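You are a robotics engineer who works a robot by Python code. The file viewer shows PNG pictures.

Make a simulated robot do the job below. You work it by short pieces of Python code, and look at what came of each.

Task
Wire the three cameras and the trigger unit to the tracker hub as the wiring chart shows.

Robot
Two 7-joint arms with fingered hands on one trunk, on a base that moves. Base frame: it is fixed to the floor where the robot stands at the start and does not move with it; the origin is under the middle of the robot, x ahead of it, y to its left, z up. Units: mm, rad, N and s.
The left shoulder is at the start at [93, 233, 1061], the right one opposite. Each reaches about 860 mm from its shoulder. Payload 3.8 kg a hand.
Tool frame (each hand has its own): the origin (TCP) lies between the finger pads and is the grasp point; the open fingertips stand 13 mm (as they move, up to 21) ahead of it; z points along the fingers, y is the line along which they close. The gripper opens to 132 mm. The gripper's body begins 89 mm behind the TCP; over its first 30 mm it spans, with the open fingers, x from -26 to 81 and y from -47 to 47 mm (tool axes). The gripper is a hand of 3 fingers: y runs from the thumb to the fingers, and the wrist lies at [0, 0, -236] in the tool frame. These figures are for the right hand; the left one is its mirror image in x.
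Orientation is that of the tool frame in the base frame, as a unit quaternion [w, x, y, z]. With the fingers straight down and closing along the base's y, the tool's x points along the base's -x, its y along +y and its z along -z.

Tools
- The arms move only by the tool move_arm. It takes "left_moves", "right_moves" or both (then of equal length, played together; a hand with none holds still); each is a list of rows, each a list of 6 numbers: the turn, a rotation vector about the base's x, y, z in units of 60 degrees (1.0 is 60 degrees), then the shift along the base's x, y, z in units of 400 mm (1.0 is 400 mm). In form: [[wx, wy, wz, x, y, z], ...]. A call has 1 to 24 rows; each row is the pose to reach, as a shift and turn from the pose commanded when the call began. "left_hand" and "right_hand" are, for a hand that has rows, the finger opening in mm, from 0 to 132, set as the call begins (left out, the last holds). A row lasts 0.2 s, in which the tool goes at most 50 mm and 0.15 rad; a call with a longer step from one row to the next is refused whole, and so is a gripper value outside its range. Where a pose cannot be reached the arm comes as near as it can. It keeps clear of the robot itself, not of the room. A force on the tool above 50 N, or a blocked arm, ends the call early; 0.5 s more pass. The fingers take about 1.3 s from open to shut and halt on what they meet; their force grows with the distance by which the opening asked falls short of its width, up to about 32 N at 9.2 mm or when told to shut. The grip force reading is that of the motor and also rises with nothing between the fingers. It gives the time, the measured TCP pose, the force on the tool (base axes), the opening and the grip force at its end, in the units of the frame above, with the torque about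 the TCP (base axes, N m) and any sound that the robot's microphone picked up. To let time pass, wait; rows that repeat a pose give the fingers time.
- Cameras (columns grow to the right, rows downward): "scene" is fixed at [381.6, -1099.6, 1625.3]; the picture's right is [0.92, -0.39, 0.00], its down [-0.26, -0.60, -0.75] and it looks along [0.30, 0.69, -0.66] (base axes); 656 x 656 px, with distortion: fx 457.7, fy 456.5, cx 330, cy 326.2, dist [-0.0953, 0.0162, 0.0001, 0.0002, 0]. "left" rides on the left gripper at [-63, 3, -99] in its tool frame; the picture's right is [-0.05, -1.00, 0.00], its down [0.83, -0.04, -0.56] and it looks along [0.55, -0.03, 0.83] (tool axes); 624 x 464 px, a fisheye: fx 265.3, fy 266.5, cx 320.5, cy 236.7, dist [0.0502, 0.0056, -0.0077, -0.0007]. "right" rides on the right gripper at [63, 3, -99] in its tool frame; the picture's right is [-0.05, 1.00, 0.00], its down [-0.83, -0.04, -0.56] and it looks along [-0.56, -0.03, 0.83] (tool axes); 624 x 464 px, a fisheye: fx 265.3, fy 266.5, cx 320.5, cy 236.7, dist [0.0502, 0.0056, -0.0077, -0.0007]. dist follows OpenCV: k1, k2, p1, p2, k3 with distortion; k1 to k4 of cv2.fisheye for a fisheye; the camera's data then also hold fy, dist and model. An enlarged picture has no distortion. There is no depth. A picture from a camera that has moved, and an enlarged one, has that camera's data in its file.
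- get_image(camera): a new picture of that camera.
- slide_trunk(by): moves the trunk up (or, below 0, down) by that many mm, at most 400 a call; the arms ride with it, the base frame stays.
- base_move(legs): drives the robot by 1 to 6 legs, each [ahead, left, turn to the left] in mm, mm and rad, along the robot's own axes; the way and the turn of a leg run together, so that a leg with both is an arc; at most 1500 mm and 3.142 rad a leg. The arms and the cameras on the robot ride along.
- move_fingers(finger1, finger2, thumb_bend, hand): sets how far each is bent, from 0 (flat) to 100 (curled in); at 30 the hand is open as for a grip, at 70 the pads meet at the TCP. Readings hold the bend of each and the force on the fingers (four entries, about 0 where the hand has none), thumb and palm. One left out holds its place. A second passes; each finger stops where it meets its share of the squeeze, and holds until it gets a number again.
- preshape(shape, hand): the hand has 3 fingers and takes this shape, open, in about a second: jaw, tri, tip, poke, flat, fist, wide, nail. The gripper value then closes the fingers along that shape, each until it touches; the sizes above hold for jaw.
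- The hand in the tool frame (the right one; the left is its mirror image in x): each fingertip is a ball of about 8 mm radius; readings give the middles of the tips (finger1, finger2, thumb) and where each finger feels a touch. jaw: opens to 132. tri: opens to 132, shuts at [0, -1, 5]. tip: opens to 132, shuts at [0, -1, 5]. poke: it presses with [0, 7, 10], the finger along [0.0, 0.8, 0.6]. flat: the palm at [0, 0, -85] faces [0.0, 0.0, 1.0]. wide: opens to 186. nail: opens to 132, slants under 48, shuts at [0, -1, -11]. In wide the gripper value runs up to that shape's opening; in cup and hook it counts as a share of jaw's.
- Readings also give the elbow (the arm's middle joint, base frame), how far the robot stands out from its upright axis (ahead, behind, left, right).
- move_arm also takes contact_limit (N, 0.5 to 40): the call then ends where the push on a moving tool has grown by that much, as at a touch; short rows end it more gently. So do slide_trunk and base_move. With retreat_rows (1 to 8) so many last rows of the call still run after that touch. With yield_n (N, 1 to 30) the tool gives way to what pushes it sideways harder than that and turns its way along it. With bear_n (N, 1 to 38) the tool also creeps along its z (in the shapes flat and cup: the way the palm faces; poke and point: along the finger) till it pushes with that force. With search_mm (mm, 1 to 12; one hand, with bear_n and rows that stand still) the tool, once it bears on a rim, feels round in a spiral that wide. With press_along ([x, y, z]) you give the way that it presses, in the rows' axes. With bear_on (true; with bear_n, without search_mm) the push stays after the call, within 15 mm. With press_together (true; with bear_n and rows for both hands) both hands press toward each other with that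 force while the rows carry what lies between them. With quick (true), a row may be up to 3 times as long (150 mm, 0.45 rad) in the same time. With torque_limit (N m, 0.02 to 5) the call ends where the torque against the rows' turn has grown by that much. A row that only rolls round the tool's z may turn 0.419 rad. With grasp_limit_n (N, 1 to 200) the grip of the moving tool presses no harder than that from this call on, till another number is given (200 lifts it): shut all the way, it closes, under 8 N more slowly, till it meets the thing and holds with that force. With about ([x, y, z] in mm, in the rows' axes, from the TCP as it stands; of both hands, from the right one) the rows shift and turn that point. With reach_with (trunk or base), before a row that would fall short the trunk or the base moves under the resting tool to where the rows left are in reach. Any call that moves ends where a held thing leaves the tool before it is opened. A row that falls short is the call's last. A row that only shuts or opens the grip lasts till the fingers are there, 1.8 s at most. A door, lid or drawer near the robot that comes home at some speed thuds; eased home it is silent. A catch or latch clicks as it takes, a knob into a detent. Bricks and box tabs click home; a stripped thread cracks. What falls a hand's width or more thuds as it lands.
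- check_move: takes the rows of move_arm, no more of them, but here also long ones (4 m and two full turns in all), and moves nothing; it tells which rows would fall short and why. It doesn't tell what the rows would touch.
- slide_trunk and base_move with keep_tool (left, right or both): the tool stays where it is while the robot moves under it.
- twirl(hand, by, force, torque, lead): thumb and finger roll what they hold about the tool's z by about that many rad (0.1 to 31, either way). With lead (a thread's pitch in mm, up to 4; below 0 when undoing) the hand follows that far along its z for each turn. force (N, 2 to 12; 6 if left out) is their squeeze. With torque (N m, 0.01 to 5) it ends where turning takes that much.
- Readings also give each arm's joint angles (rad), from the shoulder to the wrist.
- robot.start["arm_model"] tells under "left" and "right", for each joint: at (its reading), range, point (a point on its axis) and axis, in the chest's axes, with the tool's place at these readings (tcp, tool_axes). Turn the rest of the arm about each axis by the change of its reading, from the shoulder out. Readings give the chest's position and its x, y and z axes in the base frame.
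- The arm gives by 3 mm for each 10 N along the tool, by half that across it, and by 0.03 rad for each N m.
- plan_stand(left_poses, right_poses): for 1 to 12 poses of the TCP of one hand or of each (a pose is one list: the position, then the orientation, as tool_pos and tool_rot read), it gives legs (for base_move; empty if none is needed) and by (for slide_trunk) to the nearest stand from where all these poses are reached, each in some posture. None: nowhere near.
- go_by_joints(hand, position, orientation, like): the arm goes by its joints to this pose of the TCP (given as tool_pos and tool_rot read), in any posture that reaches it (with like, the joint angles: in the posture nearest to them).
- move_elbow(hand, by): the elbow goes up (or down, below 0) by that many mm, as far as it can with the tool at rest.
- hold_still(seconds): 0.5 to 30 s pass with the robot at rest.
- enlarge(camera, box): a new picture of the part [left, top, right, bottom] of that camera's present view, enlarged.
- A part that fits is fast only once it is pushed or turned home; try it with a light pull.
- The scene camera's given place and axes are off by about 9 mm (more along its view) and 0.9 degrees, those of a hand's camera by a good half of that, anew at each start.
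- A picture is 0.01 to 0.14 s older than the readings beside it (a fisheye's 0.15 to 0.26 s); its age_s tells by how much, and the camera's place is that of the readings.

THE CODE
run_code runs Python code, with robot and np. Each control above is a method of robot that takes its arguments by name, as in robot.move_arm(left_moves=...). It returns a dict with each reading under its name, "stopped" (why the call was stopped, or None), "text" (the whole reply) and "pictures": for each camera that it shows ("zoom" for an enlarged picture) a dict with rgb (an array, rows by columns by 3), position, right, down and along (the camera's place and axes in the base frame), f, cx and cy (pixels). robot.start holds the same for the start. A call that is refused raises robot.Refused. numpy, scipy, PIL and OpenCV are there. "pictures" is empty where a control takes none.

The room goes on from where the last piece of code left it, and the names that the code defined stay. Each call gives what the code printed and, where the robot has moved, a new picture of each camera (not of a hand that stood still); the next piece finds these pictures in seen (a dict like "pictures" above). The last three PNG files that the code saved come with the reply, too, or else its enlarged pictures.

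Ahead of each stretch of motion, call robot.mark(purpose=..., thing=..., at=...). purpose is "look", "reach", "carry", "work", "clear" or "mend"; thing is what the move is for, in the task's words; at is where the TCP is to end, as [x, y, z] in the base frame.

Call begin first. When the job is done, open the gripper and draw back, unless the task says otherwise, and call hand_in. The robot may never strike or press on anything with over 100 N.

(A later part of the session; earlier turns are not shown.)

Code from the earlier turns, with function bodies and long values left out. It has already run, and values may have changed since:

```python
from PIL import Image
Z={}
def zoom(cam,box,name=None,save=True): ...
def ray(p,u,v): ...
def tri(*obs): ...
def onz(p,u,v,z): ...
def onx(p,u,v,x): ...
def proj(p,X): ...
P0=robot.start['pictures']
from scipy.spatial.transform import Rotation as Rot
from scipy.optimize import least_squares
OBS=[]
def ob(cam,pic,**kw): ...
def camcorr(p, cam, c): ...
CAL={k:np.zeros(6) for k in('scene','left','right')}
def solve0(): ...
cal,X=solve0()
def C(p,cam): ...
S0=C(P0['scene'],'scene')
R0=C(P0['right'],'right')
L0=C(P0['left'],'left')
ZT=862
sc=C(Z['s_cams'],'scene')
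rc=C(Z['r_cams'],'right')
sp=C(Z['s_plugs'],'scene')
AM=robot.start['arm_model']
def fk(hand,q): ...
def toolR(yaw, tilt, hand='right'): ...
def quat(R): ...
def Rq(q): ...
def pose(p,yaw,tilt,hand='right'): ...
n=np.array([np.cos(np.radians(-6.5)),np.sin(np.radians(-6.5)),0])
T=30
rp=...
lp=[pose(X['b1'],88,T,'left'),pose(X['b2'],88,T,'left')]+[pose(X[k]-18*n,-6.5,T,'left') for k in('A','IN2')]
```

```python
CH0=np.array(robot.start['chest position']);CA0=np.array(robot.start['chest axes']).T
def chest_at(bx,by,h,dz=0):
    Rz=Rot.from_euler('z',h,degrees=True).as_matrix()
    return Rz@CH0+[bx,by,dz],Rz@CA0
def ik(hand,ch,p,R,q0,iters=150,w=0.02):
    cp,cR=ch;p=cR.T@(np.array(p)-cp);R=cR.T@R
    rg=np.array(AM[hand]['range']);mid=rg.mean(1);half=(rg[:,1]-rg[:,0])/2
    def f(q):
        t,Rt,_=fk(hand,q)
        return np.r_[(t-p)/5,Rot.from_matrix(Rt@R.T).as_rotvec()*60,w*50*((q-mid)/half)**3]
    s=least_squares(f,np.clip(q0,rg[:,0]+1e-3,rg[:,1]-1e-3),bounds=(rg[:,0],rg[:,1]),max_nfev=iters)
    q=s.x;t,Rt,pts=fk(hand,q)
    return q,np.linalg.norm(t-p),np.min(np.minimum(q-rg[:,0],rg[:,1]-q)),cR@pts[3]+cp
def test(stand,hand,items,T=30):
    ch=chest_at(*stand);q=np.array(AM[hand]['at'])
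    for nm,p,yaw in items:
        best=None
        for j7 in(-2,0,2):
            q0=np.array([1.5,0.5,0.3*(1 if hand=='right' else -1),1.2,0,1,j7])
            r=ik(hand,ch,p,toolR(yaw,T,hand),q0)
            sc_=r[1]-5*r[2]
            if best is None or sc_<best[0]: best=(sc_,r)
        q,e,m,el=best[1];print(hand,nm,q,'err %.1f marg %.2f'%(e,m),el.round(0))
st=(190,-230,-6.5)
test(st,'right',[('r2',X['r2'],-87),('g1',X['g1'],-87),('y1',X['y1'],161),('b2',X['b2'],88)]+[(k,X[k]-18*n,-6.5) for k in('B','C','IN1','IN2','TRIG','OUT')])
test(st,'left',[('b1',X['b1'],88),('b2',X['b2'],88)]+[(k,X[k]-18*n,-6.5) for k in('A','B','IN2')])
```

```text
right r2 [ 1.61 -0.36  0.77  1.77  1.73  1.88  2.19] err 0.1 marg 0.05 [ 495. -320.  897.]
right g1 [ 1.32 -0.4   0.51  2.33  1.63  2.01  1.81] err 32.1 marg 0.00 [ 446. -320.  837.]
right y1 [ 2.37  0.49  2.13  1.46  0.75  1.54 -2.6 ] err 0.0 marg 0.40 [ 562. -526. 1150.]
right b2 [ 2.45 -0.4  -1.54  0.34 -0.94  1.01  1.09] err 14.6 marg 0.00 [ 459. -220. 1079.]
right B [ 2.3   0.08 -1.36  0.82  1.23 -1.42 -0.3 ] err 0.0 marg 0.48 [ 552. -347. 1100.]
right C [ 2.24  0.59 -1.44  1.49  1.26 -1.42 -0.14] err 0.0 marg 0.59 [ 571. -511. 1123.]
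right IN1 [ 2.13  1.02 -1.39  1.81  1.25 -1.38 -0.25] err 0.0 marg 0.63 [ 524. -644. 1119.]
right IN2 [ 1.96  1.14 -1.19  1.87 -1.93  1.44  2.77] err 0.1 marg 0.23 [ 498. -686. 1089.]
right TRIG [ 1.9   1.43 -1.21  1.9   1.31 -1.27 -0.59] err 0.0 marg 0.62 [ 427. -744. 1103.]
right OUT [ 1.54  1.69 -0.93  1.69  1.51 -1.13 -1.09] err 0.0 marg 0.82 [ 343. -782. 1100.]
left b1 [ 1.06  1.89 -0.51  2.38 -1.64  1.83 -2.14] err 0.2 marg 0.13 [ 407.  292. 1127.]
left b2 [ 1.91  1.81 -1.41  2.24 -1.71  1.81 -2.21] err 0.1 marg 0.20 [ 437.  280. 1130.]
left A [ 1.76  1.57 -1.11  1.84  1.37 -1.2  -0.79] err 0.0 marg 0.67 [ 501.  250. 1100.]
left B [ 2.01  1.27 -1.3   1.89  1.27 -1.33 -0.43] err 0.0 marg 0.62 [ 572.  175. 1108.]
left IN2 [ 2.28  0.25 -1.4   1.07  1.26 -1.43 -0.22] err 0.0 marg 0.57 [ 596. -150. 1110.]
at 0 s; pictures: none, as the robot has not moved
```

```python
def bestik(hand,ch,p,R,branch=-1):
    best=None
    for q0 in([2.1,0.9,-1.4,1.6,1.3,1.4*branch,0],[2.3,1.6,-2.0,1.6,1.3,1.6*branch,-1.5],[2.3,0.3,-1.4,1.0,1.3,1.6*branch,1.5]):
        r=ik(hand,ch,p,R,np.array(q0),iters=60)
        if r[0][5]*branch<0: continue
        s_=r[1]-5*r[2]
        if best is None or s_<best[0]: best=(s_,r)
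    return best[1] if best else (np.zeros(7),999,0,np.zeros(3))
def test(stand,hand,items,T=30):
    ch=chest_at(*stand);print('stand',stand,'T',T)
    for nm,p,yaw in items:
        q,e,m,el=bestik(hand,ch,p,toolR(yaw,T,hand));print(' ',hand,nm,q,'err %.1f marg %.2f'%(e,m),el.round(0))
PL=dict(r1=-87,r2=-87,g1=-87,g2=-87,y1=161,y2=161,b1=88,b2=88)
def it(*ks): return [(k,X[k],PL[k]) if k in PL else (k,X[k]-18*n,-6.5) for k in ks]
for st in[(190,-230,-6.5),(170,-400,-6.5)]:
    test(st,'right',it('r2','g1','y1','b2','B','C','IN1','IN3','TRIG','OUT'),25)
    test(st,'left',it('r2','g1','y1','b1','b2','A','B','C','IN1','IN3','TRIG','OUT'),25)
```

```text
stand (190, -230, -6.5) T 25
  right r2 [ 2.27  1.19 -1.72  1.78  1.56 -1.66  0.86] err 0.0 marg 0.35 [ 487. -678. 1152.]
  right g1 [ 2.29  1.44 -1.67  2.39  1.62 -1.73  1.23] err 0.1 marg 0.13 [ 426. -729. 1159.]
  right y1 [ 1.83  1.81 -1.46  1.55  1.98 -1.82  1.95] err 0.1 marg 0.19 [ 314. -784. 1124.]
  right b2 [ 2.47 -0.4  -1.53  0.36  2.15 -1.07 -2.01] err 24.9 marg 0.00 [ 457. -219. 1084.]
  right B [ 2.31  0.03 -1.34  0.66  1.31 -1.44 -0.42] err 0.1 marg 0.43 [ 545. -332. 1100.]
  right C [ 2.25  0.58 -1.43  1.4   1.37 -1.43 -0.23] err 0.0 marg 0.58 [ 572. -505. 1124.]
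  right IN1 [ 2.15  1.   -1.39  1.73  1.36 -1.39 -0.33] err 0.0 marg 0.61 [ 527. -637. 1123.]
  right IN3 [ 2.03  1.28 -1.31  1.82  1.38 -1.35 -0.53] err 0.0 marg 0.66 [ 469. -710. 1113.]
  right TRIG [ 1.95  1.4  -1.26  1.81  1.41 -1.32 -0.66] err 0.0 marg 0.69 [ 437. -736. 1109.]
  right OUT [ 1.68  1.65 -1.05  1.61  1.56 -1.22 -1.14] err 0.0 marg 0.79 [ 360. -776. 1103.]
stand (190, -230, -6.5) T 25
  left r2 [ 2.17  0.04 -1.14  0.72  1.57 -1.25 -1.85] err 0.1 marg 0.44 [ 572. -198. 1062.]
  left g1 [ 2.18  0.16 -1.25  1.42  1.46 -1.21 -1.22] err 0.0 marg 0.56 [ 591. -167. 1072.]
  left y1 [ 2.48 -0.4  -1.56  0.33  2.37 -1.4   2.61] err 141.5 marg 0.00 [ 447. -300. 1087.]
  left b1 [ 0.64  2.16 -0.22  2.33  1.65 -1.49  0.92] err 0.1 marg 0.18 [ 384.  265. 1202.]
  left b2 [ 1.72  1.86 -1.2   2.22  1.49 -1.75  0.87] err 0.1 marg 0.26 [ 422.  287. 1130.]
  left A [ 1.84  1.53 -1.17  1.76  1.46 -1.27 -0.85] err 0.0 marg 0.74 [ 513.  240. 1104.]
  left B [ 2.04  1.24 -1.33  1.81  1.38 -1.35 -0.5 ] err 0.0 marg 0.65 [ 577.  166. 1114.]
  left C [ 2.19  0.86 -1.42  1.64  1.36 -1.4  -0.27] err 0.0 marg 0.60 [ 621.   47. 1125.]
  left IN1 [ 2.27  0.42 -1.42  1.22  1.36 -1.44 -0.25] err 0.0 marg 0.57 [ 614.  -98. 1120.]
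  left IN3 [ 2.33 -0.07 -1.3   0.5   1.3  -1.43 -0.49] err 0.2 marg 0.33 [ 539. -233. 1097.]
  left TRIG [ 2.39 -0.26 -1.33  0.2   1.36 -1.34 -0.58] err 21.3 marg 0.14 [ 490. -275. 1090.]
  left OUT [ 2.44 -0.4  -1.46  0.19  1.47 -1.14 -0.44] err 110.0 marg 0.01 [ 452. -298. 1080.]
stand (170, -400, -6.5) T 25
  right r2 [ 2.37  0.72 -1.76  1.53  1.73 -1.66  1.06] err 0.0 marg 0.35 [ 534. -713. 1163.]
  right g1 [ 2.43  0.84 -1.69  2.13  1.83 -1.64  1.54] err 0.0 marg 0.37 [ 516. -742. 1188.]
  right y1 [ 2.04  1.65 -1.55  1.91  2.11 -1.68  2.47] err 0.1 marg 0.33 [ 348. -938. 1129.]
  right b2 [ 2.05 -0.4  -1.59  0.39  2.86 -0.4   3.  ] err 134.0 marg 0.00 [ 455. -415.  985.]
  right B [ 2.42 -0.35 -1.42  0.19  1.43 -1.21 -0.49] err 73.3 marg 0.05 [ 453. -402. 1083.]
  right C [ 2.35 -0.16 -1.26  0.32  1.28 -1.41 -0.57] err 1.3 marg 0.24 [ 493. -448. 1093.]
  right IN1 [ 2.26  0.51 -1.42  1.33  1.37 -1.43 -0.23] err 0.0 marg 0.57 [ 553. -652. 1123.]
  right IN3 [ 2.2   0.83 -1.42  1.62  1.36 -1.41 -0.26] err 0.0 marg 0.60 [ 531. -757. 1126.]
  right TRIG [ 2.15  0.98 -1.4   1.72  1.36 -1.39 -0.32] err 0.0 marg 0.61 [ 510. -802. 1124.]
  right OUT [ 1.96  1.39 -1.26  1.81  1.41 -1.32 -0.65] err 0.0 marg 0.68 [ 419. -905. 1110.]
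stand (170, -400, -6.5) T 25
  left r2 [ 2.    0.62 -1.18  1.47  1.6  -1.25 -1.69] err 0.0 marg 0.75 [ 613. -184. 1055.]
  left g1 [ 2.05  0.67 -1.24  2.03  1.47 -1.21 -1.14] err 0.0 marg 0.49 [ 613. -172. 1074.]
  left y1 [ 2.4  -0.38 -1.31  0.2   2.03 -1.75  2.49] err 49.8 marg 0.02 [ 439. -465. 1077.]
  left b1 [ 1.35  2.24 -1.16  2.    1.52 -1.31  0.36] err 0.1 marg 0.33 [ 302.  115. 1190.]
  left b2 [ 1.1   2.11 -0.88  1.83  1.54 -1.35  0.33] err 0.0 marg 0.45 [ 344.  116. 1176.]
  left A [ 1.54  1.67 -0.94  1.4   1.64 -1.21 -1.39] err 0.0 marg 0.80 [ 449.  102. 1096.]
  left B [ 1.79  1.57 -1.14  1.72  1.48 -1.25 -0.93] err 0.0 marg 0.75 [ 482.   79. 1103.]
  left C [ 2.01  1.3  -1.3   1.81  1.38 -1.34 -0.55] err 0.0 marg 0.66 [ 546.   12. 1112.]
  left IN1 [ 2.17  0.92 -1.41  1.68  1.36 -1.4  -0.29] err 0.0 marg 0.61 [ 597. -103. 1125.]
  left IN3 [ 2.24  0.61 -1.43  1.43  1.37 -1.43 -0.23] err 0.0 marg 0.58 [ 604. -207. 1126.]
  left TRIG [ 2.27  0.43 -1.42  1.24  1.36 -1.44 -0.25] err 0.0 marg 0.57 [ 595. -263. 1120.]
  left OUT [ 2.39 -0.26 -1.32  0.2   1.35 -1.35 -0.58] err 19.9 marg 0.14 [ 471. -445. 1091.]
at 0 s; pictures: none, as the robot has not moved
```

```python
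robot.mark(purpose='reach',thing='red lead, first plug',at=[698,-566,872])
r=robot.preshape(shape='tip',hand='left')
print(r['text'])
```

```text
time: 0.9
left_tool_pos: [505.8, -41.7, 987.7]
left_tool_rot: [0.0, 0.0, 1.0, 0.0]
left_ft_force: [0.5, 0.2, -0.1]
left_moment: [-0.03, -0.01, 0.02]
left_grip_width: 132.0
left_finger_force: 0.1
left_shape: tip
left_bend: [30.0, 30.0, 30.0]
left_finger forces: [0.1, 0.0, 0.0, 0.0, 0.0, 0.1]
left_fingertips: [[-11.4, 74.0, 6.0], [12.1, 74.2, 4.8], [-0.3, -75.5, 4.3]]
left_joint angles: [2.344, 0.602, -1.262, 1.351, -1.293, 1.752, -0.269]
left_elbow: [400.5, 231.9, 1162.6]
right_tool_pos: [287.9, -446.1, 1177.6]
right_tool_rot: [-0.001, 0.0, 1.0, 0.0]
right_ft_force: [0.5, -0.3, 0.7]
right_moment: [0.01, 0.03, 0.01]
right_grip_width: 132.1
right_finger_force: 0.2
right_shape: jaw
right_bend: [30.0, 30.0, 30.0]
right_finger forces: [0.1, 0.1, 0.0, 0.0, 0.0, 0.0]
right_fingertips: [[12.3, 74.5, 5.6], [-12.0, 73.8, 4.7], [-0.8, -75.1, 3.8]]
right_joint angles: [2.717, 0.368, 1.176, 1.7, 0.789, 2.011, -0.281]
right_elbow: [342.6, -191.9, 1270.5]
trunk travel left (down, up): [-350.0, 132.0]
robot x, y, heading: [-1.8, -4.2, -0.004]
stands out: [593.0, 280.0, 308.0, 533.0]
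chest position: [46.3, 0.5, 1048.8]
chest axes: [[0.874, 0.0, -0.4859], [0.0, 1.0, 0.0], [0.4859, 0.0, 0.874]]
at 1 s; pictures: scene
```

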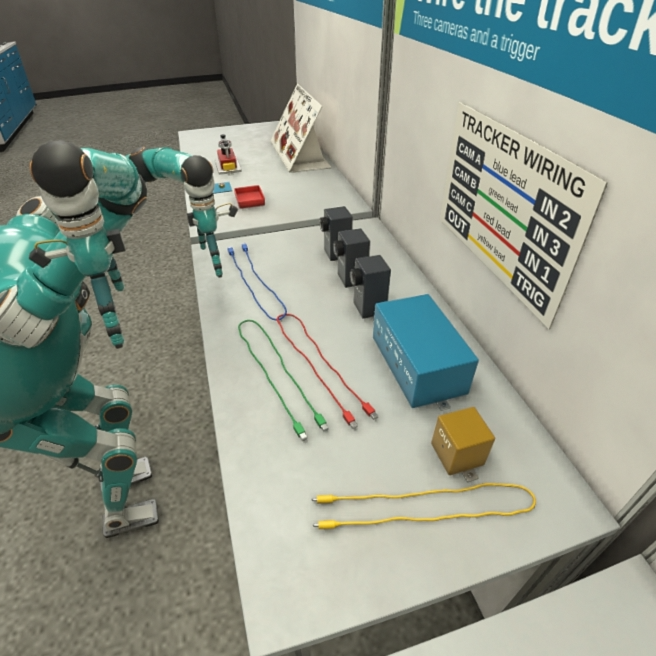

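```python
def graspM(hand,a=45,phi=22):
    # columns: plug axis, plug left, plug up, in tool axes
    s=1 if hand=='right' else -1;a=np.radians(a);ph=np.radians(phi)
    w=np.array([-s*np.cos(ph),np.sin(ph),0]);z=np.array([0,0,1.])
    e=np.cos(a)*w+np.sin(a)*z;k=np.sin(a)*w-np.cos(a)*z
    return np.array([e,np.cross(k,e),k]).T
def Rz(d): return Rot.from_euler('z',d,degrees=True).as_matrix()
def toolR(yaw,tilt,hand='right',phi=22): return Rz(yaw)@graspM(hand,tilt,phi).T
def it(*ks): return [(k,X[k],PL[k]) if k in PL else (k,X[k]-25*n,-6.5) for k in ks]
def test(stand,hand,items,T=45,br=-1):
    ch=chest_at(*stand);print('stand',stand,'T',T,'branch',br)
    for nm,p,yaw in items:
        q,e,m,el=bestik(hand,ch,p,toolR(yaw,T,hand),br);print(' ',hand,nm,q,'err %.1f marg %.2f'%(e,m),el.round(0))
for st in[(150,-370,-6.5)]:
    test(st,'left',it('r2','g1','b1','b2','A','B','C','IN1','IN3'))
    test(st,'right',it('y1','y2','TRIG','OUT','r2','g1'))
test((150,-720,-6.5),'left',it('y1','y2','TRIG','OUT'))
```

```text
stand (150, -370, -6.5) T 45 branch -1
  left r2 [ 1.75  0.62 -0.95  1.51  1.49 -1.03 -1.43] err 0.0 marg 0.97 [ 585. -129.  982.]
  left g1 [ 1.77  0.71 -1.1   2.09  1.19 -1.   -0.81] err 0.0 marg 0.43 [ 585. -103.  995.]
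  left b1 [ 0.5   2.16 -0.35  2.12  1.28 -1.51  1.17] err 0.1 marg 0.40 [ 353.  125. 1196.]
  left b2 [ 1.54  1.87 -1.23  1.99  1.1  -1.75  1.02] err 0.1 marg 0.26 [ 376.  151. 1123.]
  left A [ 0.85  1.69 -0.29  1.69  1.36 -0.85 -0.75] err 0.0 marg 0.83 [ 386.  156. 1067.]
  left B [ 1.48  1.6  -0.89  1.98  1.05 -1.02 -0.23] err 0.0 marg 0.54 [ 441.  127. 1077.]
  left C [ 1.88  1.29 -1.25  2.04  0.9  -1.27  0.14] err 0.0 marg 0.48 [ 526.   48. 1084.]
  left IN1 [ 2.12  0.88 -1.43  1.86  0.91 -1.4   0.37] err 0.0 marg 0.61 [ 583.  -83. 1105.]
  left IN3 [ 2.2   0.55 -1.47  1.58  0.94 -1.43  0.42] err 0.0 marg 0.58 [ 586. -192. 1107.]
stand (150, -370, -6.5) T 45 branch -1
  right y1 [ 2.14  1.42 -1.88  1.45  2.33 -1.89  2.56] err 0.1 marg 0.11 [ 393. -874. 1127.]
  right y2 [ 2.16  1.33 -1.87  1.46  2.38 -1.85  2.65] err 0.1 marg 0.16 [ 416. -857. 1128.]
  right TRIG [ 2.01  1.1  -1.36  1.98  0.89 -1.35  0.27] err 0.0 marg 0.53 [ 469. -812. 1095.]
  right OUT [ 1.64  1.52 -1.03  2.03  0.99 -1.11 -0.09] err 0.0 marg 0.48 [ 352. -906. 1079.]
  right r2 [ 2.42  0.53 -1.98  1.37  1.68 -1.77  1.41] err 0.0 marg 0.24 [ 523. -620. 1163.]
  right g1 [ 2.54  0.63 -1.94  1.99  1.85 -1.74  1.9 ] err 0.0 marg 0.27 [ 504. -642. 1205.]
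stand (150, -720, -6.5) T 45 branch -1
  left y1 [ 2.3   0.53 -1.77  1.36  2.56 -1.7   2.89] err 0.1 marg 0.12 [ 581. -554. 1127.]
  left y2 [ 2.3   0.65 -1.8   1.44  2.54 -1.7   2.83] err 0.1 marg 0.17 [ 583. -516. 1134.]
  left TRIG [ 1.79  1.44 -1.17  2.2   0.91 -1.27  0.15] err 0.1 marg 0.31 [ 492. -264. 1087.]
  left OUT [ 2.15  0.95 -1.47  2.04  0.92 -1.44  0.48] err 0.0 marg 0.48 [ 576. -415. 1118.]
at 1 s; pictures: none, as the robot has not moved
```

```python
ST={}
def upd(r):
    ST.update({k:v for k,v in r.items() if k not in('pictures',)});return r
def show(r,h='left'):
    print('t',r['time'],'stopped',r['stopped'])
    for k in('tool_pos','tool_rot','ft_force','moment','grip_width','finger_force','bend','finger forces','fingertips','joint angles','elbow'):
        print(' ',k,r.get(h+'_'+k),end=';')
    print()
    extra=[l for l in r['text'].split('\n') if not l.startswith(('left_','right_','time','trunk travel','stands out','chest axes'))]
    print('  ',extra)
r=upd(robot.move_arm(left_moves=[[0,0,0,0,-0.02*i,0.03*i] for i in range(1,7)],left_hand=30))
show(r)
```

```text
t 2.6 stopped None
  tool_pos [504.1, -90.0, 1057.8];  tool_rot [-0.001, 0.0, 1.0, 0.0];  ft_force [0.8, 0.0, 0.9];  moment [0.03, -0.02, 0.0];  grip_width 41.3;  finger_force 1.0;  bend [59.0, 59.0, 55.0];  finger forces [0.0, 0.1, 0.0, 0.0, 0.0, 0.0];  fingertips [[-11.6, 25.7, 7.0], [12.1, 25.9, 6.3], [-0.5, -34.5, 5.0]];  joint angles [2.532, 0.422, -1.304, 0.995, -1.201, 1.84, -0.38];  elbow [372.4, 161.9, 1203.5];
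   ["left joints allow a turn about the tool's z of: [2.618, -3.491]", 'robot x, y, heading: [-1.8, -4.2, -0.004]', 'chest position: [46.3, 0.4, 1048.7]']
at 3 s; pictures: scene, left
```

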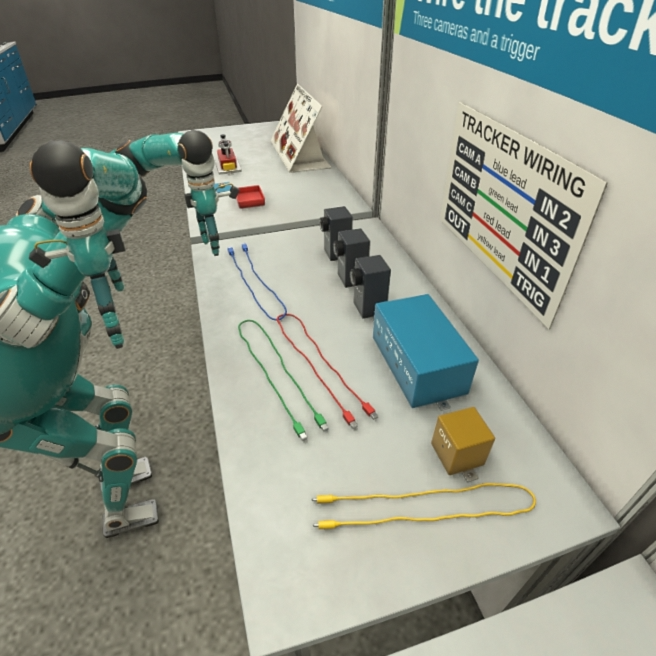

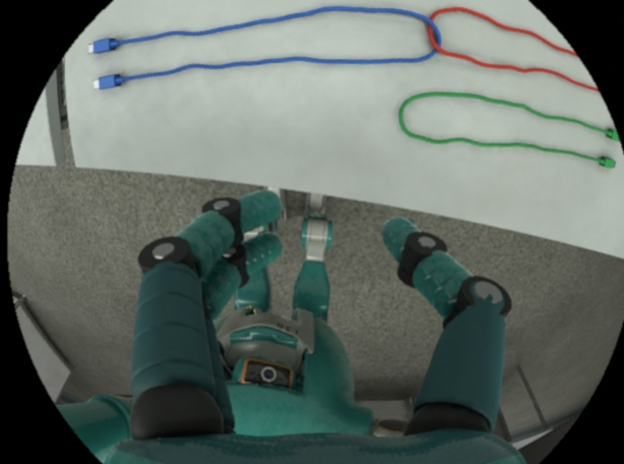

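```python
r=robot.get_image(camera='left');print(r.keys());print(r['text'])
Lp=r['pictures']['left']
zoom('left',[200,130,460,330],'l_fing')
zoom('scene',[175,185,255,265],'s_fing')
zoom('left',[75,20,155,100],'l2_blue')
```

```text
dict_keys(['stopped', 'text', 'taken', 'pictures'])
taken
at 3 s; pictures: 031_zoom.png, 032_zoom.png, 033_zoom.png
```

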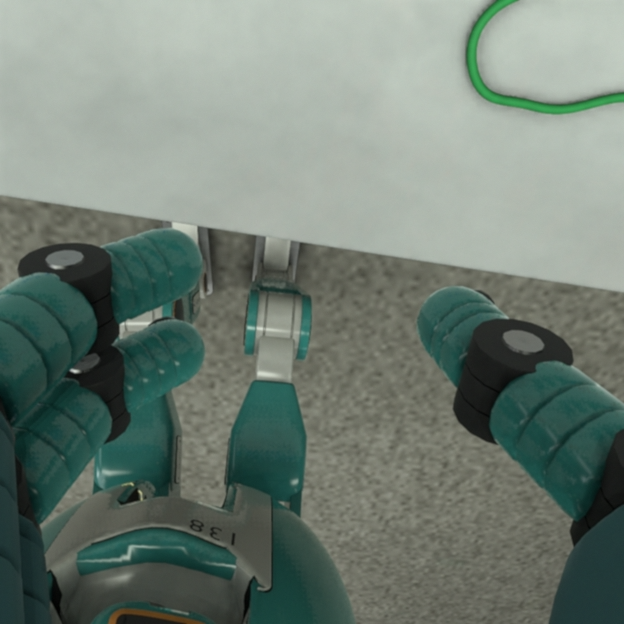

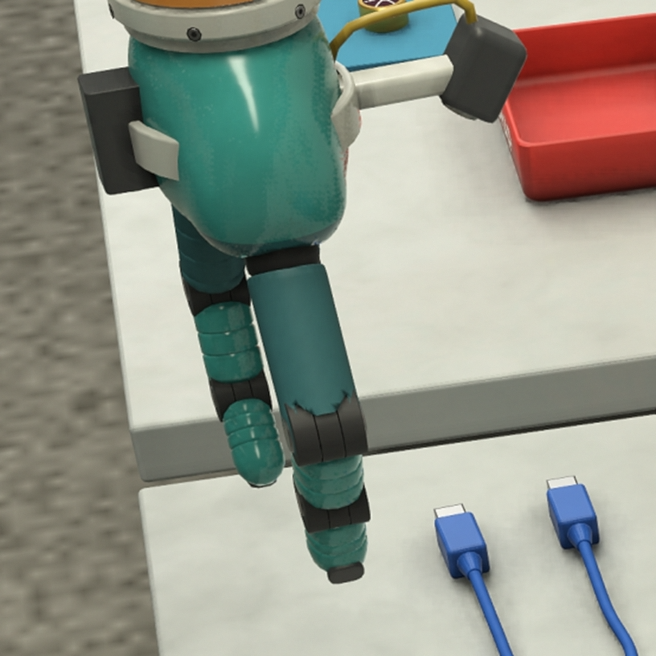

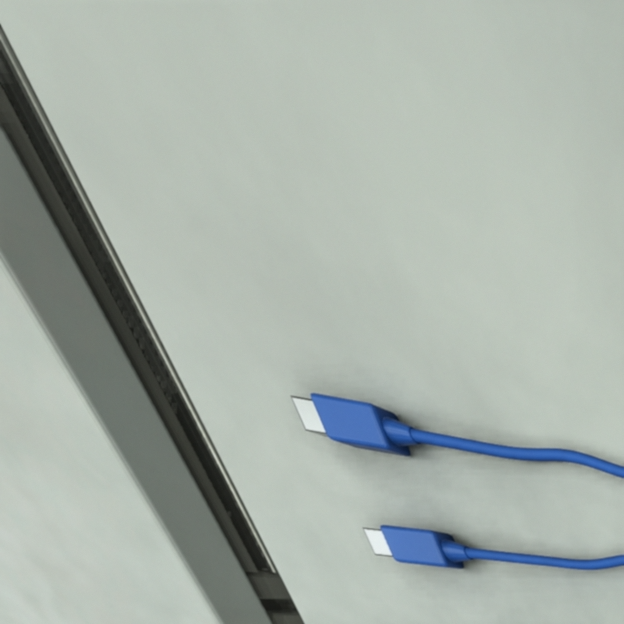

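```python
Rt=Rq(ST['left_tool_rot']);pt=np.array(ST['left_tool_pos'])
def in_tool(p,Rt,pt):
    q=dict(p);q['position']=Rt.T@(np.array(p['position'])-pt)
    for k in('right','down','along'): q[k]=Rt.T@np.array(p[k])
    return q
lf=in_tool(Z['l_fing'],Rt,pt);print(lf['position'],lf['right'],lf['down'],lf['along'],lf['f'])
for nm,(u,v),x in[('f1ball',(170,261),-12),('f2ball',(176,349),12),('thball',(451,320),0),('f1pin',(64,259),-23),('f2pin',(84,360),1),('thpin',(523,341),-11)]:
    print(nm,onx(lf,u,v,x))
lf0=in_tool(Lp,Rt,pt)
for nm,(u,v),x in[('f1pin2',(163,251),-25),('thpin2',(487,291),-13)]:
    print(nm,onx(lf0,u,v,x))
c=robot.check_move(left_moves=[[0,0,0,0,0,0]]);print(c['text'])
```

```text
[ -62.8     1.8  -102.13] [-0.05 -1.    0.  ] [ 0.83 -0.04 -0.55] [ 0.55 -0.03  0.83] 563.1
f1ball [-12.    21.79  -3.38]
f2ball [12.   22.62  0.58]
thball [  0.   -36.6   -1.33]
f1pin [-23.    33.19 -25.69]
f2pin [  1.    35.64 -19.14]
thpin [-11.   -40.66 -24.64]
f1pin2 [-25.    39.17 -54.69]
thpin2 [-13.   -51.06 -52.79]
every row is in reach
left fingertips at the last pose, as now bent (base frame): [[517.0, -65.0, 1053.0], [493.0, -65.0, 1053.0], [505.0, -121.0, 1054.0]]
at 3 s; pictures: scene
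```

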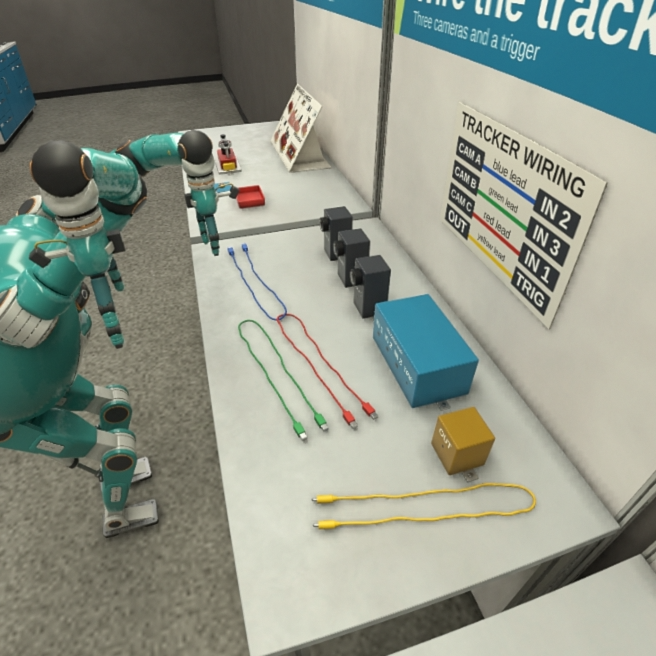

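```python
print(open('now.json').read()[:1500])
r=upd(robot.hold_still(seconds=0.5));show(r)
p=robot.get_image(camera='left')['pictures']['left']
Rt=Rq(ST['left_tool_rot']);pt=np.array(ST['left_tool_pos'])
q=in_tool(p,Rt,pt);print(q['position'],q['right'],q['down'],q['along'],p['position'])
```

```text
{"scene": "pics/035_scene", "right": "pics/035_right", "left": "pics/035_left"}
t 3.2 stopped None
  tool_pos [504.3, -89.7, 1057.7];  tool_rot [0.0, 0.0, 1.0, 0.0];  ft_force [1.3, 0.5, -0.7];  moment [-0.02, -0.03, -0.04];  grip_width 28.6;  finger_force 0.0;  bend [61.0, 61.0, 61.0];  finger forces [0.0, 0.0, 0.0, 0.0, 0.0, 0.0];  fingertips [[-12.1, 22.4, 5.3], [11.6, 23.4, 5.1], [0.1, -25.7, 4.2]];  joint angles [2.532, 0.424, -1.304, 0.998, -1.201, 1.838, -0.379];  elbow [373.8, 165.0, 1209.0];
   ['robot x, y, heading: [-1.8, -4.2, -0.004]', 'chest position: [46.4, 0.5, 1048.7]']
[ -62.8    1.5 -102.1] [-0.05 -1.    0.  ] [ 0.83 -0.04 -0.56] [ 0.55 -0.03  0.83] [ 567.1  -88.2 1159.8]
at 3 s; pictures: scene, left
```

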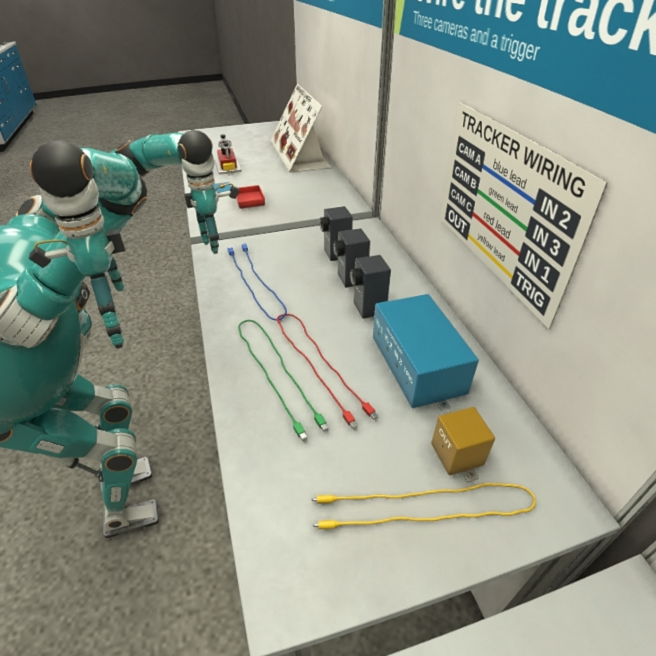

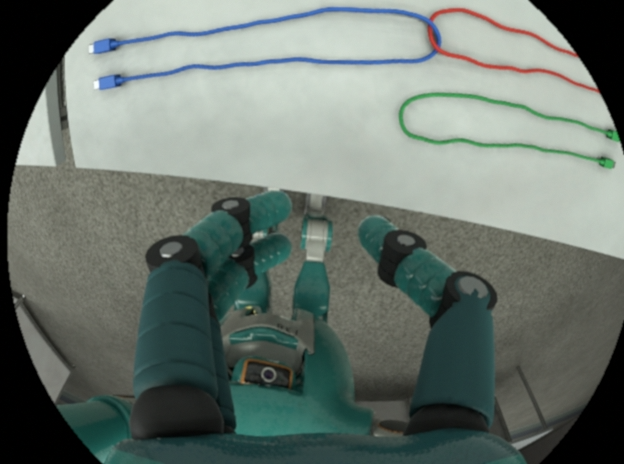

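```python
from PIL import ImageDraw
def campose(p):
    R=np.array([p['right'],p['down'],p['along']],float).T;U,_,Vt=np.linalg.svd(R);return U@Vt,np.array(p['position'],float)
MR={'left':campose(P0['left'])[0],'right':campose(P0['right'])[0]}
MR={'left':Rq([0,0,1,0]).T@MR['left'],'right':Rq(robot.start['right_tool_rot']).T@MR['right']}
MR['right']=np.diag([-1,1,1])@MR['left']@np.diag([-1,1,1]) if False else MR['right']
MP={'left':np.array([-63,3,-99.]),'right':np.array([63,3,-99.])}
def tool_from_pic(p,h):
    R,t=campose(p);Rt=R@MR[h].T;return Rt,t-Rt@MP[h]
def ball_outline(p,c,r,N=60):
    d=np.array(c)-p['position'];D=np.linalg.norm(d);d/=D
    a=np.cross(d,[0.3,0.5,0.8]);a/=np.linalg.norm(a);b=np.cross(d,a);rr=r*np.sqrt(1-r*r/D/D);cc=p['position']+d*(D-r*r/D)
    return [tuple(proj(p,cc+rr*(np.cos(t)*a+np.sin(t)*b))) for t in np.linspace(0,2*np.pi,N)]
def overlay(p,lines,fn,scale=1.5,pts=()):
    im=Image.fromarray(p['rgb']).resize((int(p['rgb'].shape[1]*scale),int(p['rgb'].shape[0]*scale)),Image.BICUBIC);d=ImageDraw.Draw(im)
    for L in lines: d.line([((u+.5)*scale-.5,(v+.5)*scale-.5) for u,v in L],fill=(255,0,255),width=1)
    for u,v in pts: 
        u=(u+.5)*scale-.5;v=(v+.5)*scale-.5;d.ellipse([u-2,v-2,u+2,v+2],outline=(255,255,0))
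    im.save(fn)
p=zoom('left',[235,150,415,330],'l_fing2')
Rt,pt=tool_from_pic(p,'left');print(pt,Rt)
overlay(p,[ball_outline(p,pt+Rt@np.array(c),8) for c in ST['left_fingertips']],'o1.png')
p=zoom('scene',[190,215,240,265],'s_fing2');pc=C(p,'scene')
overlay(pc,[ball_outline(pc,pt+Rt@np.array(c),8) for c in ST['left_fingertips']],'o2.png')
```

```text
[ 504.11  -91.25 1060.79] [[-1. -0.  0.]
 [-0.  1.  0.]
 [-0.  0. -1.]]
at 3 s; pictures: o1.png, o2.png
```

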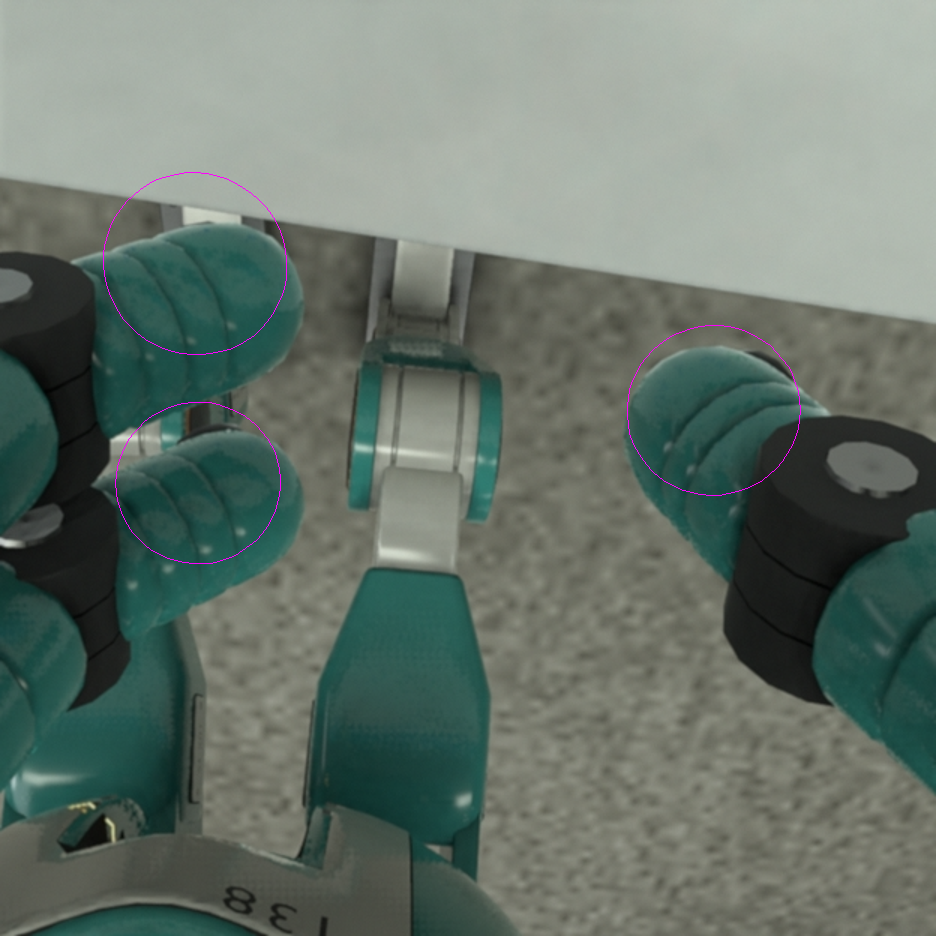

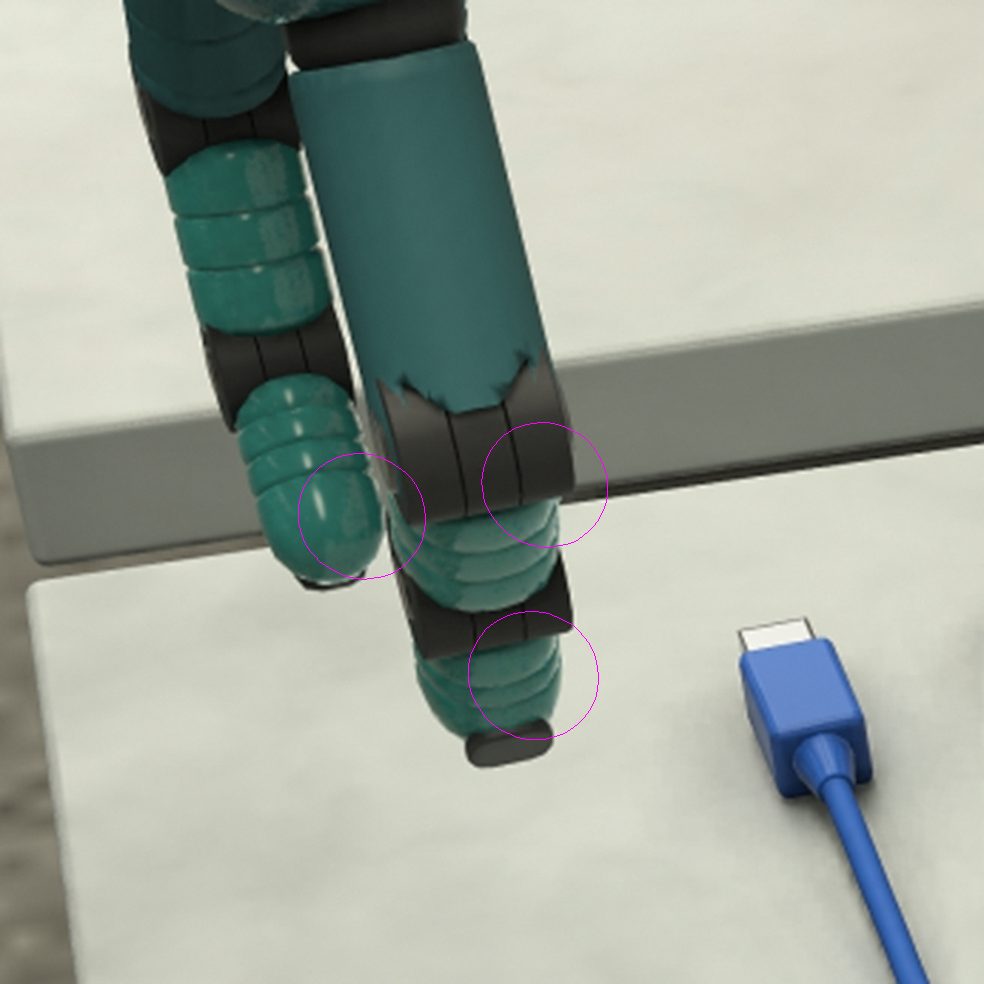

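```python
FING=[] # (cam, pic, tool-frame centre, outline px)
Z['l_fing2_tips']=ST['left_fingertips']
stand=np.array([130,-360,0.]);hd=-6.5
Rw=toolR(-87,45,'left');pw=np.array([690,-530,985.])
Rl=Rz(-hd)@Rw;pl=Rz(-hd)@(pw-stand)
q,e,m,el=bestik('left',chest_at(0,0,0),pl,Rl);print(pl,q,e,m,el)
q0=np.array(ST['left_joint angles'])
for s in np.linspace(0,1,7):
    t,R_,pts=fk('left',q0+(q-q0)*s);print(s.round(2),CA0@t+CH0,CA0@pts[5]+CH0)
robot.mark(purpose='reach',thing='red lead, first plug',at=[698,-566,872])
try:
    r=upd(robot.go_by_joints(hand='left',position=[float(v) for v in pl],orientation=[float(v) for v in quat(Rl)],like=[float(v) for v in q]));show(r)
except robot.Refused as ex: print('refused',ex)
```

```text
[ 575.64 -105.51  985.  ] [ 1.91  0.71 -0.87  1.48  1.66 -1.19 -1.43] 0.009546710471415606 0.8206180810007919 [ 409.98  301.75 1044.54]
0.0 [ 504.76  -90.05 1057.91] [ 504.95  -90.17 1294.25]
0.17 [ 441.28 -213.15 1096.42] [ 519.72  -69.85 1267.22]
0.33 [ 445.74 -266.36 1216.95] [ 531.31  -47.42 1241.57]
0.5 [ 546.44 -246.56 1293.8 ] [ 539.91  -23.03 1217.28]
0.67 [ 660.56 -197.29 1244.14] [ 545.57    3.1  1194.3 ]
0.83 [ 679.61 -153.68 1104.55] [ 548.27   30.66 1172.58]
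1.0 [ 575.63 -105.52  984.99] [ 547.93   59.28 1152.14]
t 8.1 stopped None
  tool_pos [575.8, -105.3, 984.6];  tool_rot [0.3, 0.805, -0.452, 0.239];  ft_force [-0.5, 0.1, 0.0];  moment [-0.02, 0.0, 0.0];  grip_width 28.7;  finger_force 0.0;  bend [61.0, 61.0, 61.0];  finger forces [0.1, 0.0, 0.0, 0.1, 0.1, 0.0];  fingertips [[-12.1, 22.4, 5.3], [11.6, 23.4, 5.1], [-0.6, -24.6, 4.2]];  joint angles [1.895, 0.695, -0.836, 1.482, 1.635, -1.211, -1.435];  elbow [410.4, 298.2, 1035.0];
   ['robot x, y, heading: [-1.8, -4.2, -0.004]', 'chest position: [46.3, 0.6, 1048.6]']
at 8 s; pictures: scene, left
```

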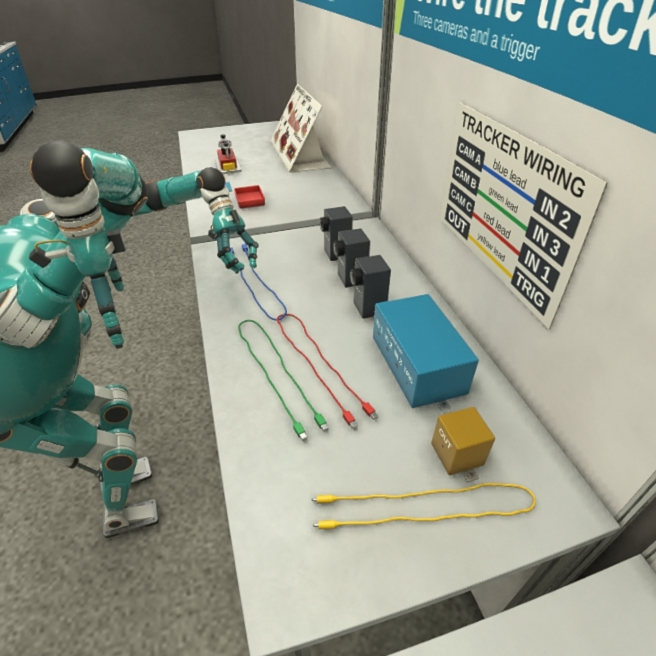

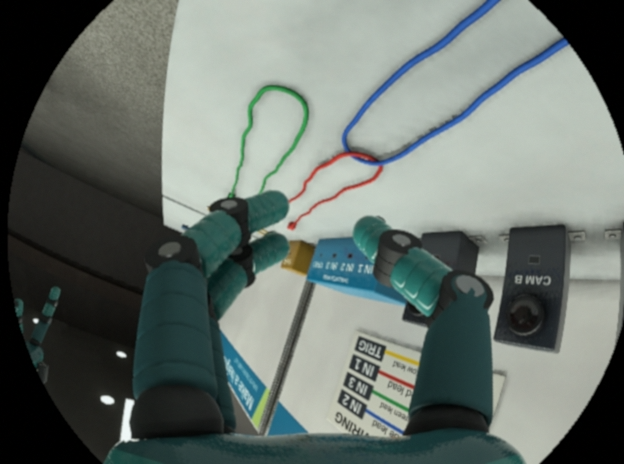

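```python
PIC={}
def full(cam,name):
    PIC[name]=robot.get_image(camera=cam)['pictures'][cam];return PIC[name]
def zoom_at(cam,base,Xw,half,name):
    u,v=proj(C(base,cam),Xw);H,W=base['rgb'].shape[:2]
    u=min(max(u,half),W-half);v=min(max(v,half),H-half)
    return zoom(cam,[int(u-half),int(v-half),int(u-half)+2*half,int(v-half)+2*half],name)
def montage(ps,fn,size=468,cols=3,rot=False):
    rows=(len(ps)+cols-1)//cols;im=Image.new('RGB',(size*min(cols,len(ps)),size*rows))
    for i,p in enumerate(ps):
        a=p if isinstance(p,Image.Image) else Image.fromarray(p['rgb'])
        a=a.resize((size,size),Image.LANCZOS)
        im.paste(a.rotate(180) if rot else a,(size*(i%cols),size*(i//cols)))
    im.save(fn)
b=full('left','L1');print(tool_from_pic(b,'left')[1],ST['left_tool_pos'])
zoom_at('left',b,X['B'],45,'L1_B');zoom_at('left',b,X['IN2'],45,'L1_hub');zoom_at('left',b,X['L1'],45,'L1_link')
```

```text
[ 575.35 -106.34  987.18] [575.8, -105.3, 984.6]
at 8 s; pictures: 044_zoom.png, 045_zoom.png, 046_zoom.png
```

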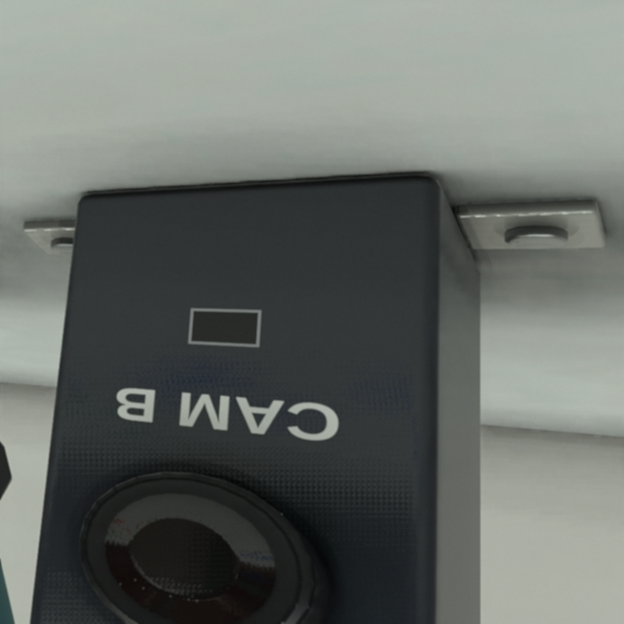

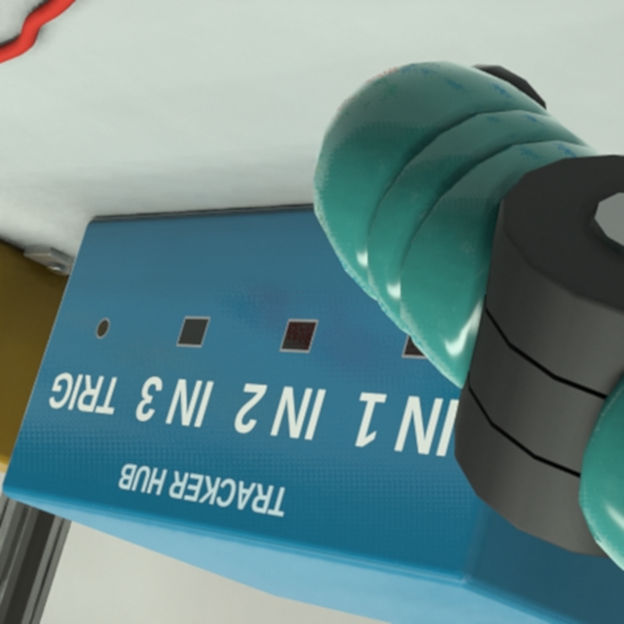

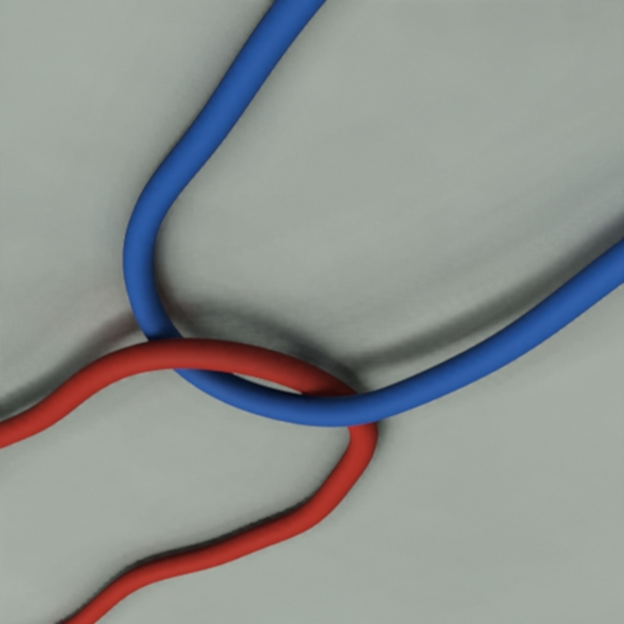

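```python
ob('left','L1_B',B=(225.5,327.5))
ob('left','L1_hub',IN2=(298.5,335.5),IN3=(194,331.5),TRIG=(103,328))
ob('left','l2_blue',b1=(414,542),b2=(348,419))
r=upd(robot.base_move(legs=[[148,-352,-0.113]]));show(r);show(r,'right')
```

```text
t 11.9 stopped None
  tool_pos [683.3, -532.7, 985.7];  tool_rot [0.313, 0.779, -0.496, 0.223];  ft_force [0.4, -1.1, -0.6];  moment [-0.03, 0.01, 0.0];  grip_width 28.7;  finger_force 0.1;  bend [61.0, 61.0, 61.0];  finger forces [0.1, 0.0, 0.1, 0.0, 0.0, 0.1];  fingertips [[-12.1, 22.4, 5.3], [11.6, 23.4, 5.1], [-0.6, -24.6, 4.2]];  joint angles [1.895, 0.695, -0.836, 1.482, 1.635, -1.21, -1.435];  elbow [563.7, -113.0, 1038.1];
   ['robot x, y, heading: [126.0, -363.2, -0.11]', 'chest position: [169.2, -369.4, 1049.1]']
t 11.9 stopped None
  tool_pos [360.2, -839.3, 1177.6];  tool_rot [0.0, 0.055, 0.998, -0.001];  ft_force [-0.5, 0.2, 0.6];  moment [-0.02, 0.03, 0.03];  grip_width 132.1;  finger_force 0.1;  bend [30.0, 30.0, 30.0];  finger forces [0.1, 0.0, 0.0, 0.0, 0.0, 0.0];  fingertips [[12.3, 74.5, 5.6], [-12.0, 73.8, 4.7], [-0.8, -75.1, 3.8]];  joint angles [2.717, 0.368, 1.176, 1.7, 0.789, 2.011, -0.281];  elbow [442.4, -592.3, 1270.3];
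   ['robot x, y, heading: [126.0, -363.2, -0.11]', 'chest position: [169.2, -369.4, 1049.1]']
at 12 s; pictures: scene, right, left
```

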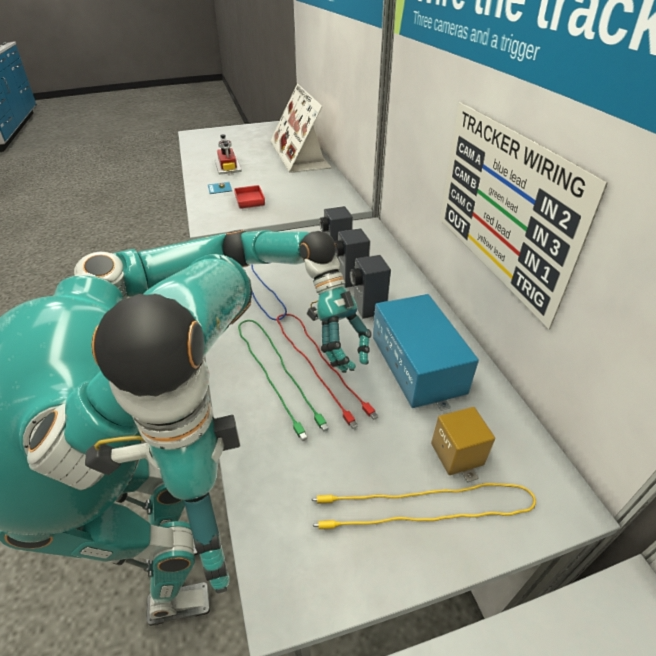

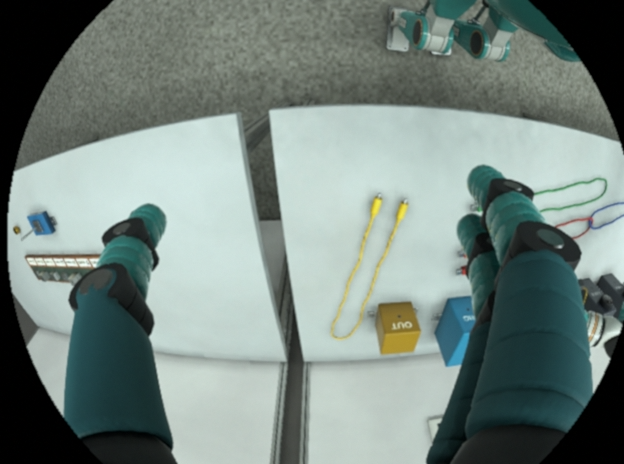

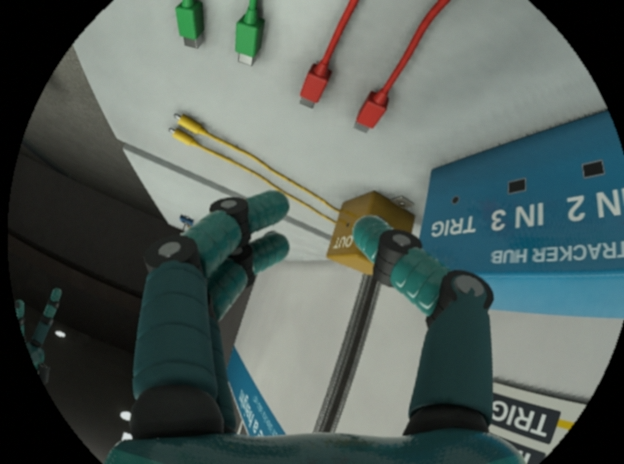

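```python
b=full('left','L2');print(tool_from_pic(b,'left')[1],ST['left_tool_pos'])
bR=full('right','R2');bS=full('scene','S2')
for k in('r2','r1','g2','g1'): zoom_at('left',b,X[k]-[0,0,6],39,'L2_'+k)
for k in('TRIG','IN3','IN2','OUT'): zoom_at('left',b,X[k],39,'L2_'+k)
zoom_at('left',b,X['y1'],39,'L2_y')
zoom_at('right',bR,X['OUT'],39,'R2_OUT');zoom_at('right',bR,(X['y1']+X['y2'])/2,39,'R2_y')
Image.fromarray(np.hstack([Z['L2_r2']['rgb'],Z['L2_r1']['rgb']])).save('o1.png')
Image.fromarray(np.hstack([Z['L2_g2']['rgb'],Z['L2_g1']['rgb']])).save('o2.png')
montage([Z[k] for k in('L2_TRIG','L2_IN3','L2_IN2','L2_OUT','R2_OUT','R2_y')],'o3.png')
```

```text
[ 682.33 -532.69  986.74] [683.3, -532.7, 985.7]
at 12 s; pictures: o1.png, o2.png, o3.png
```

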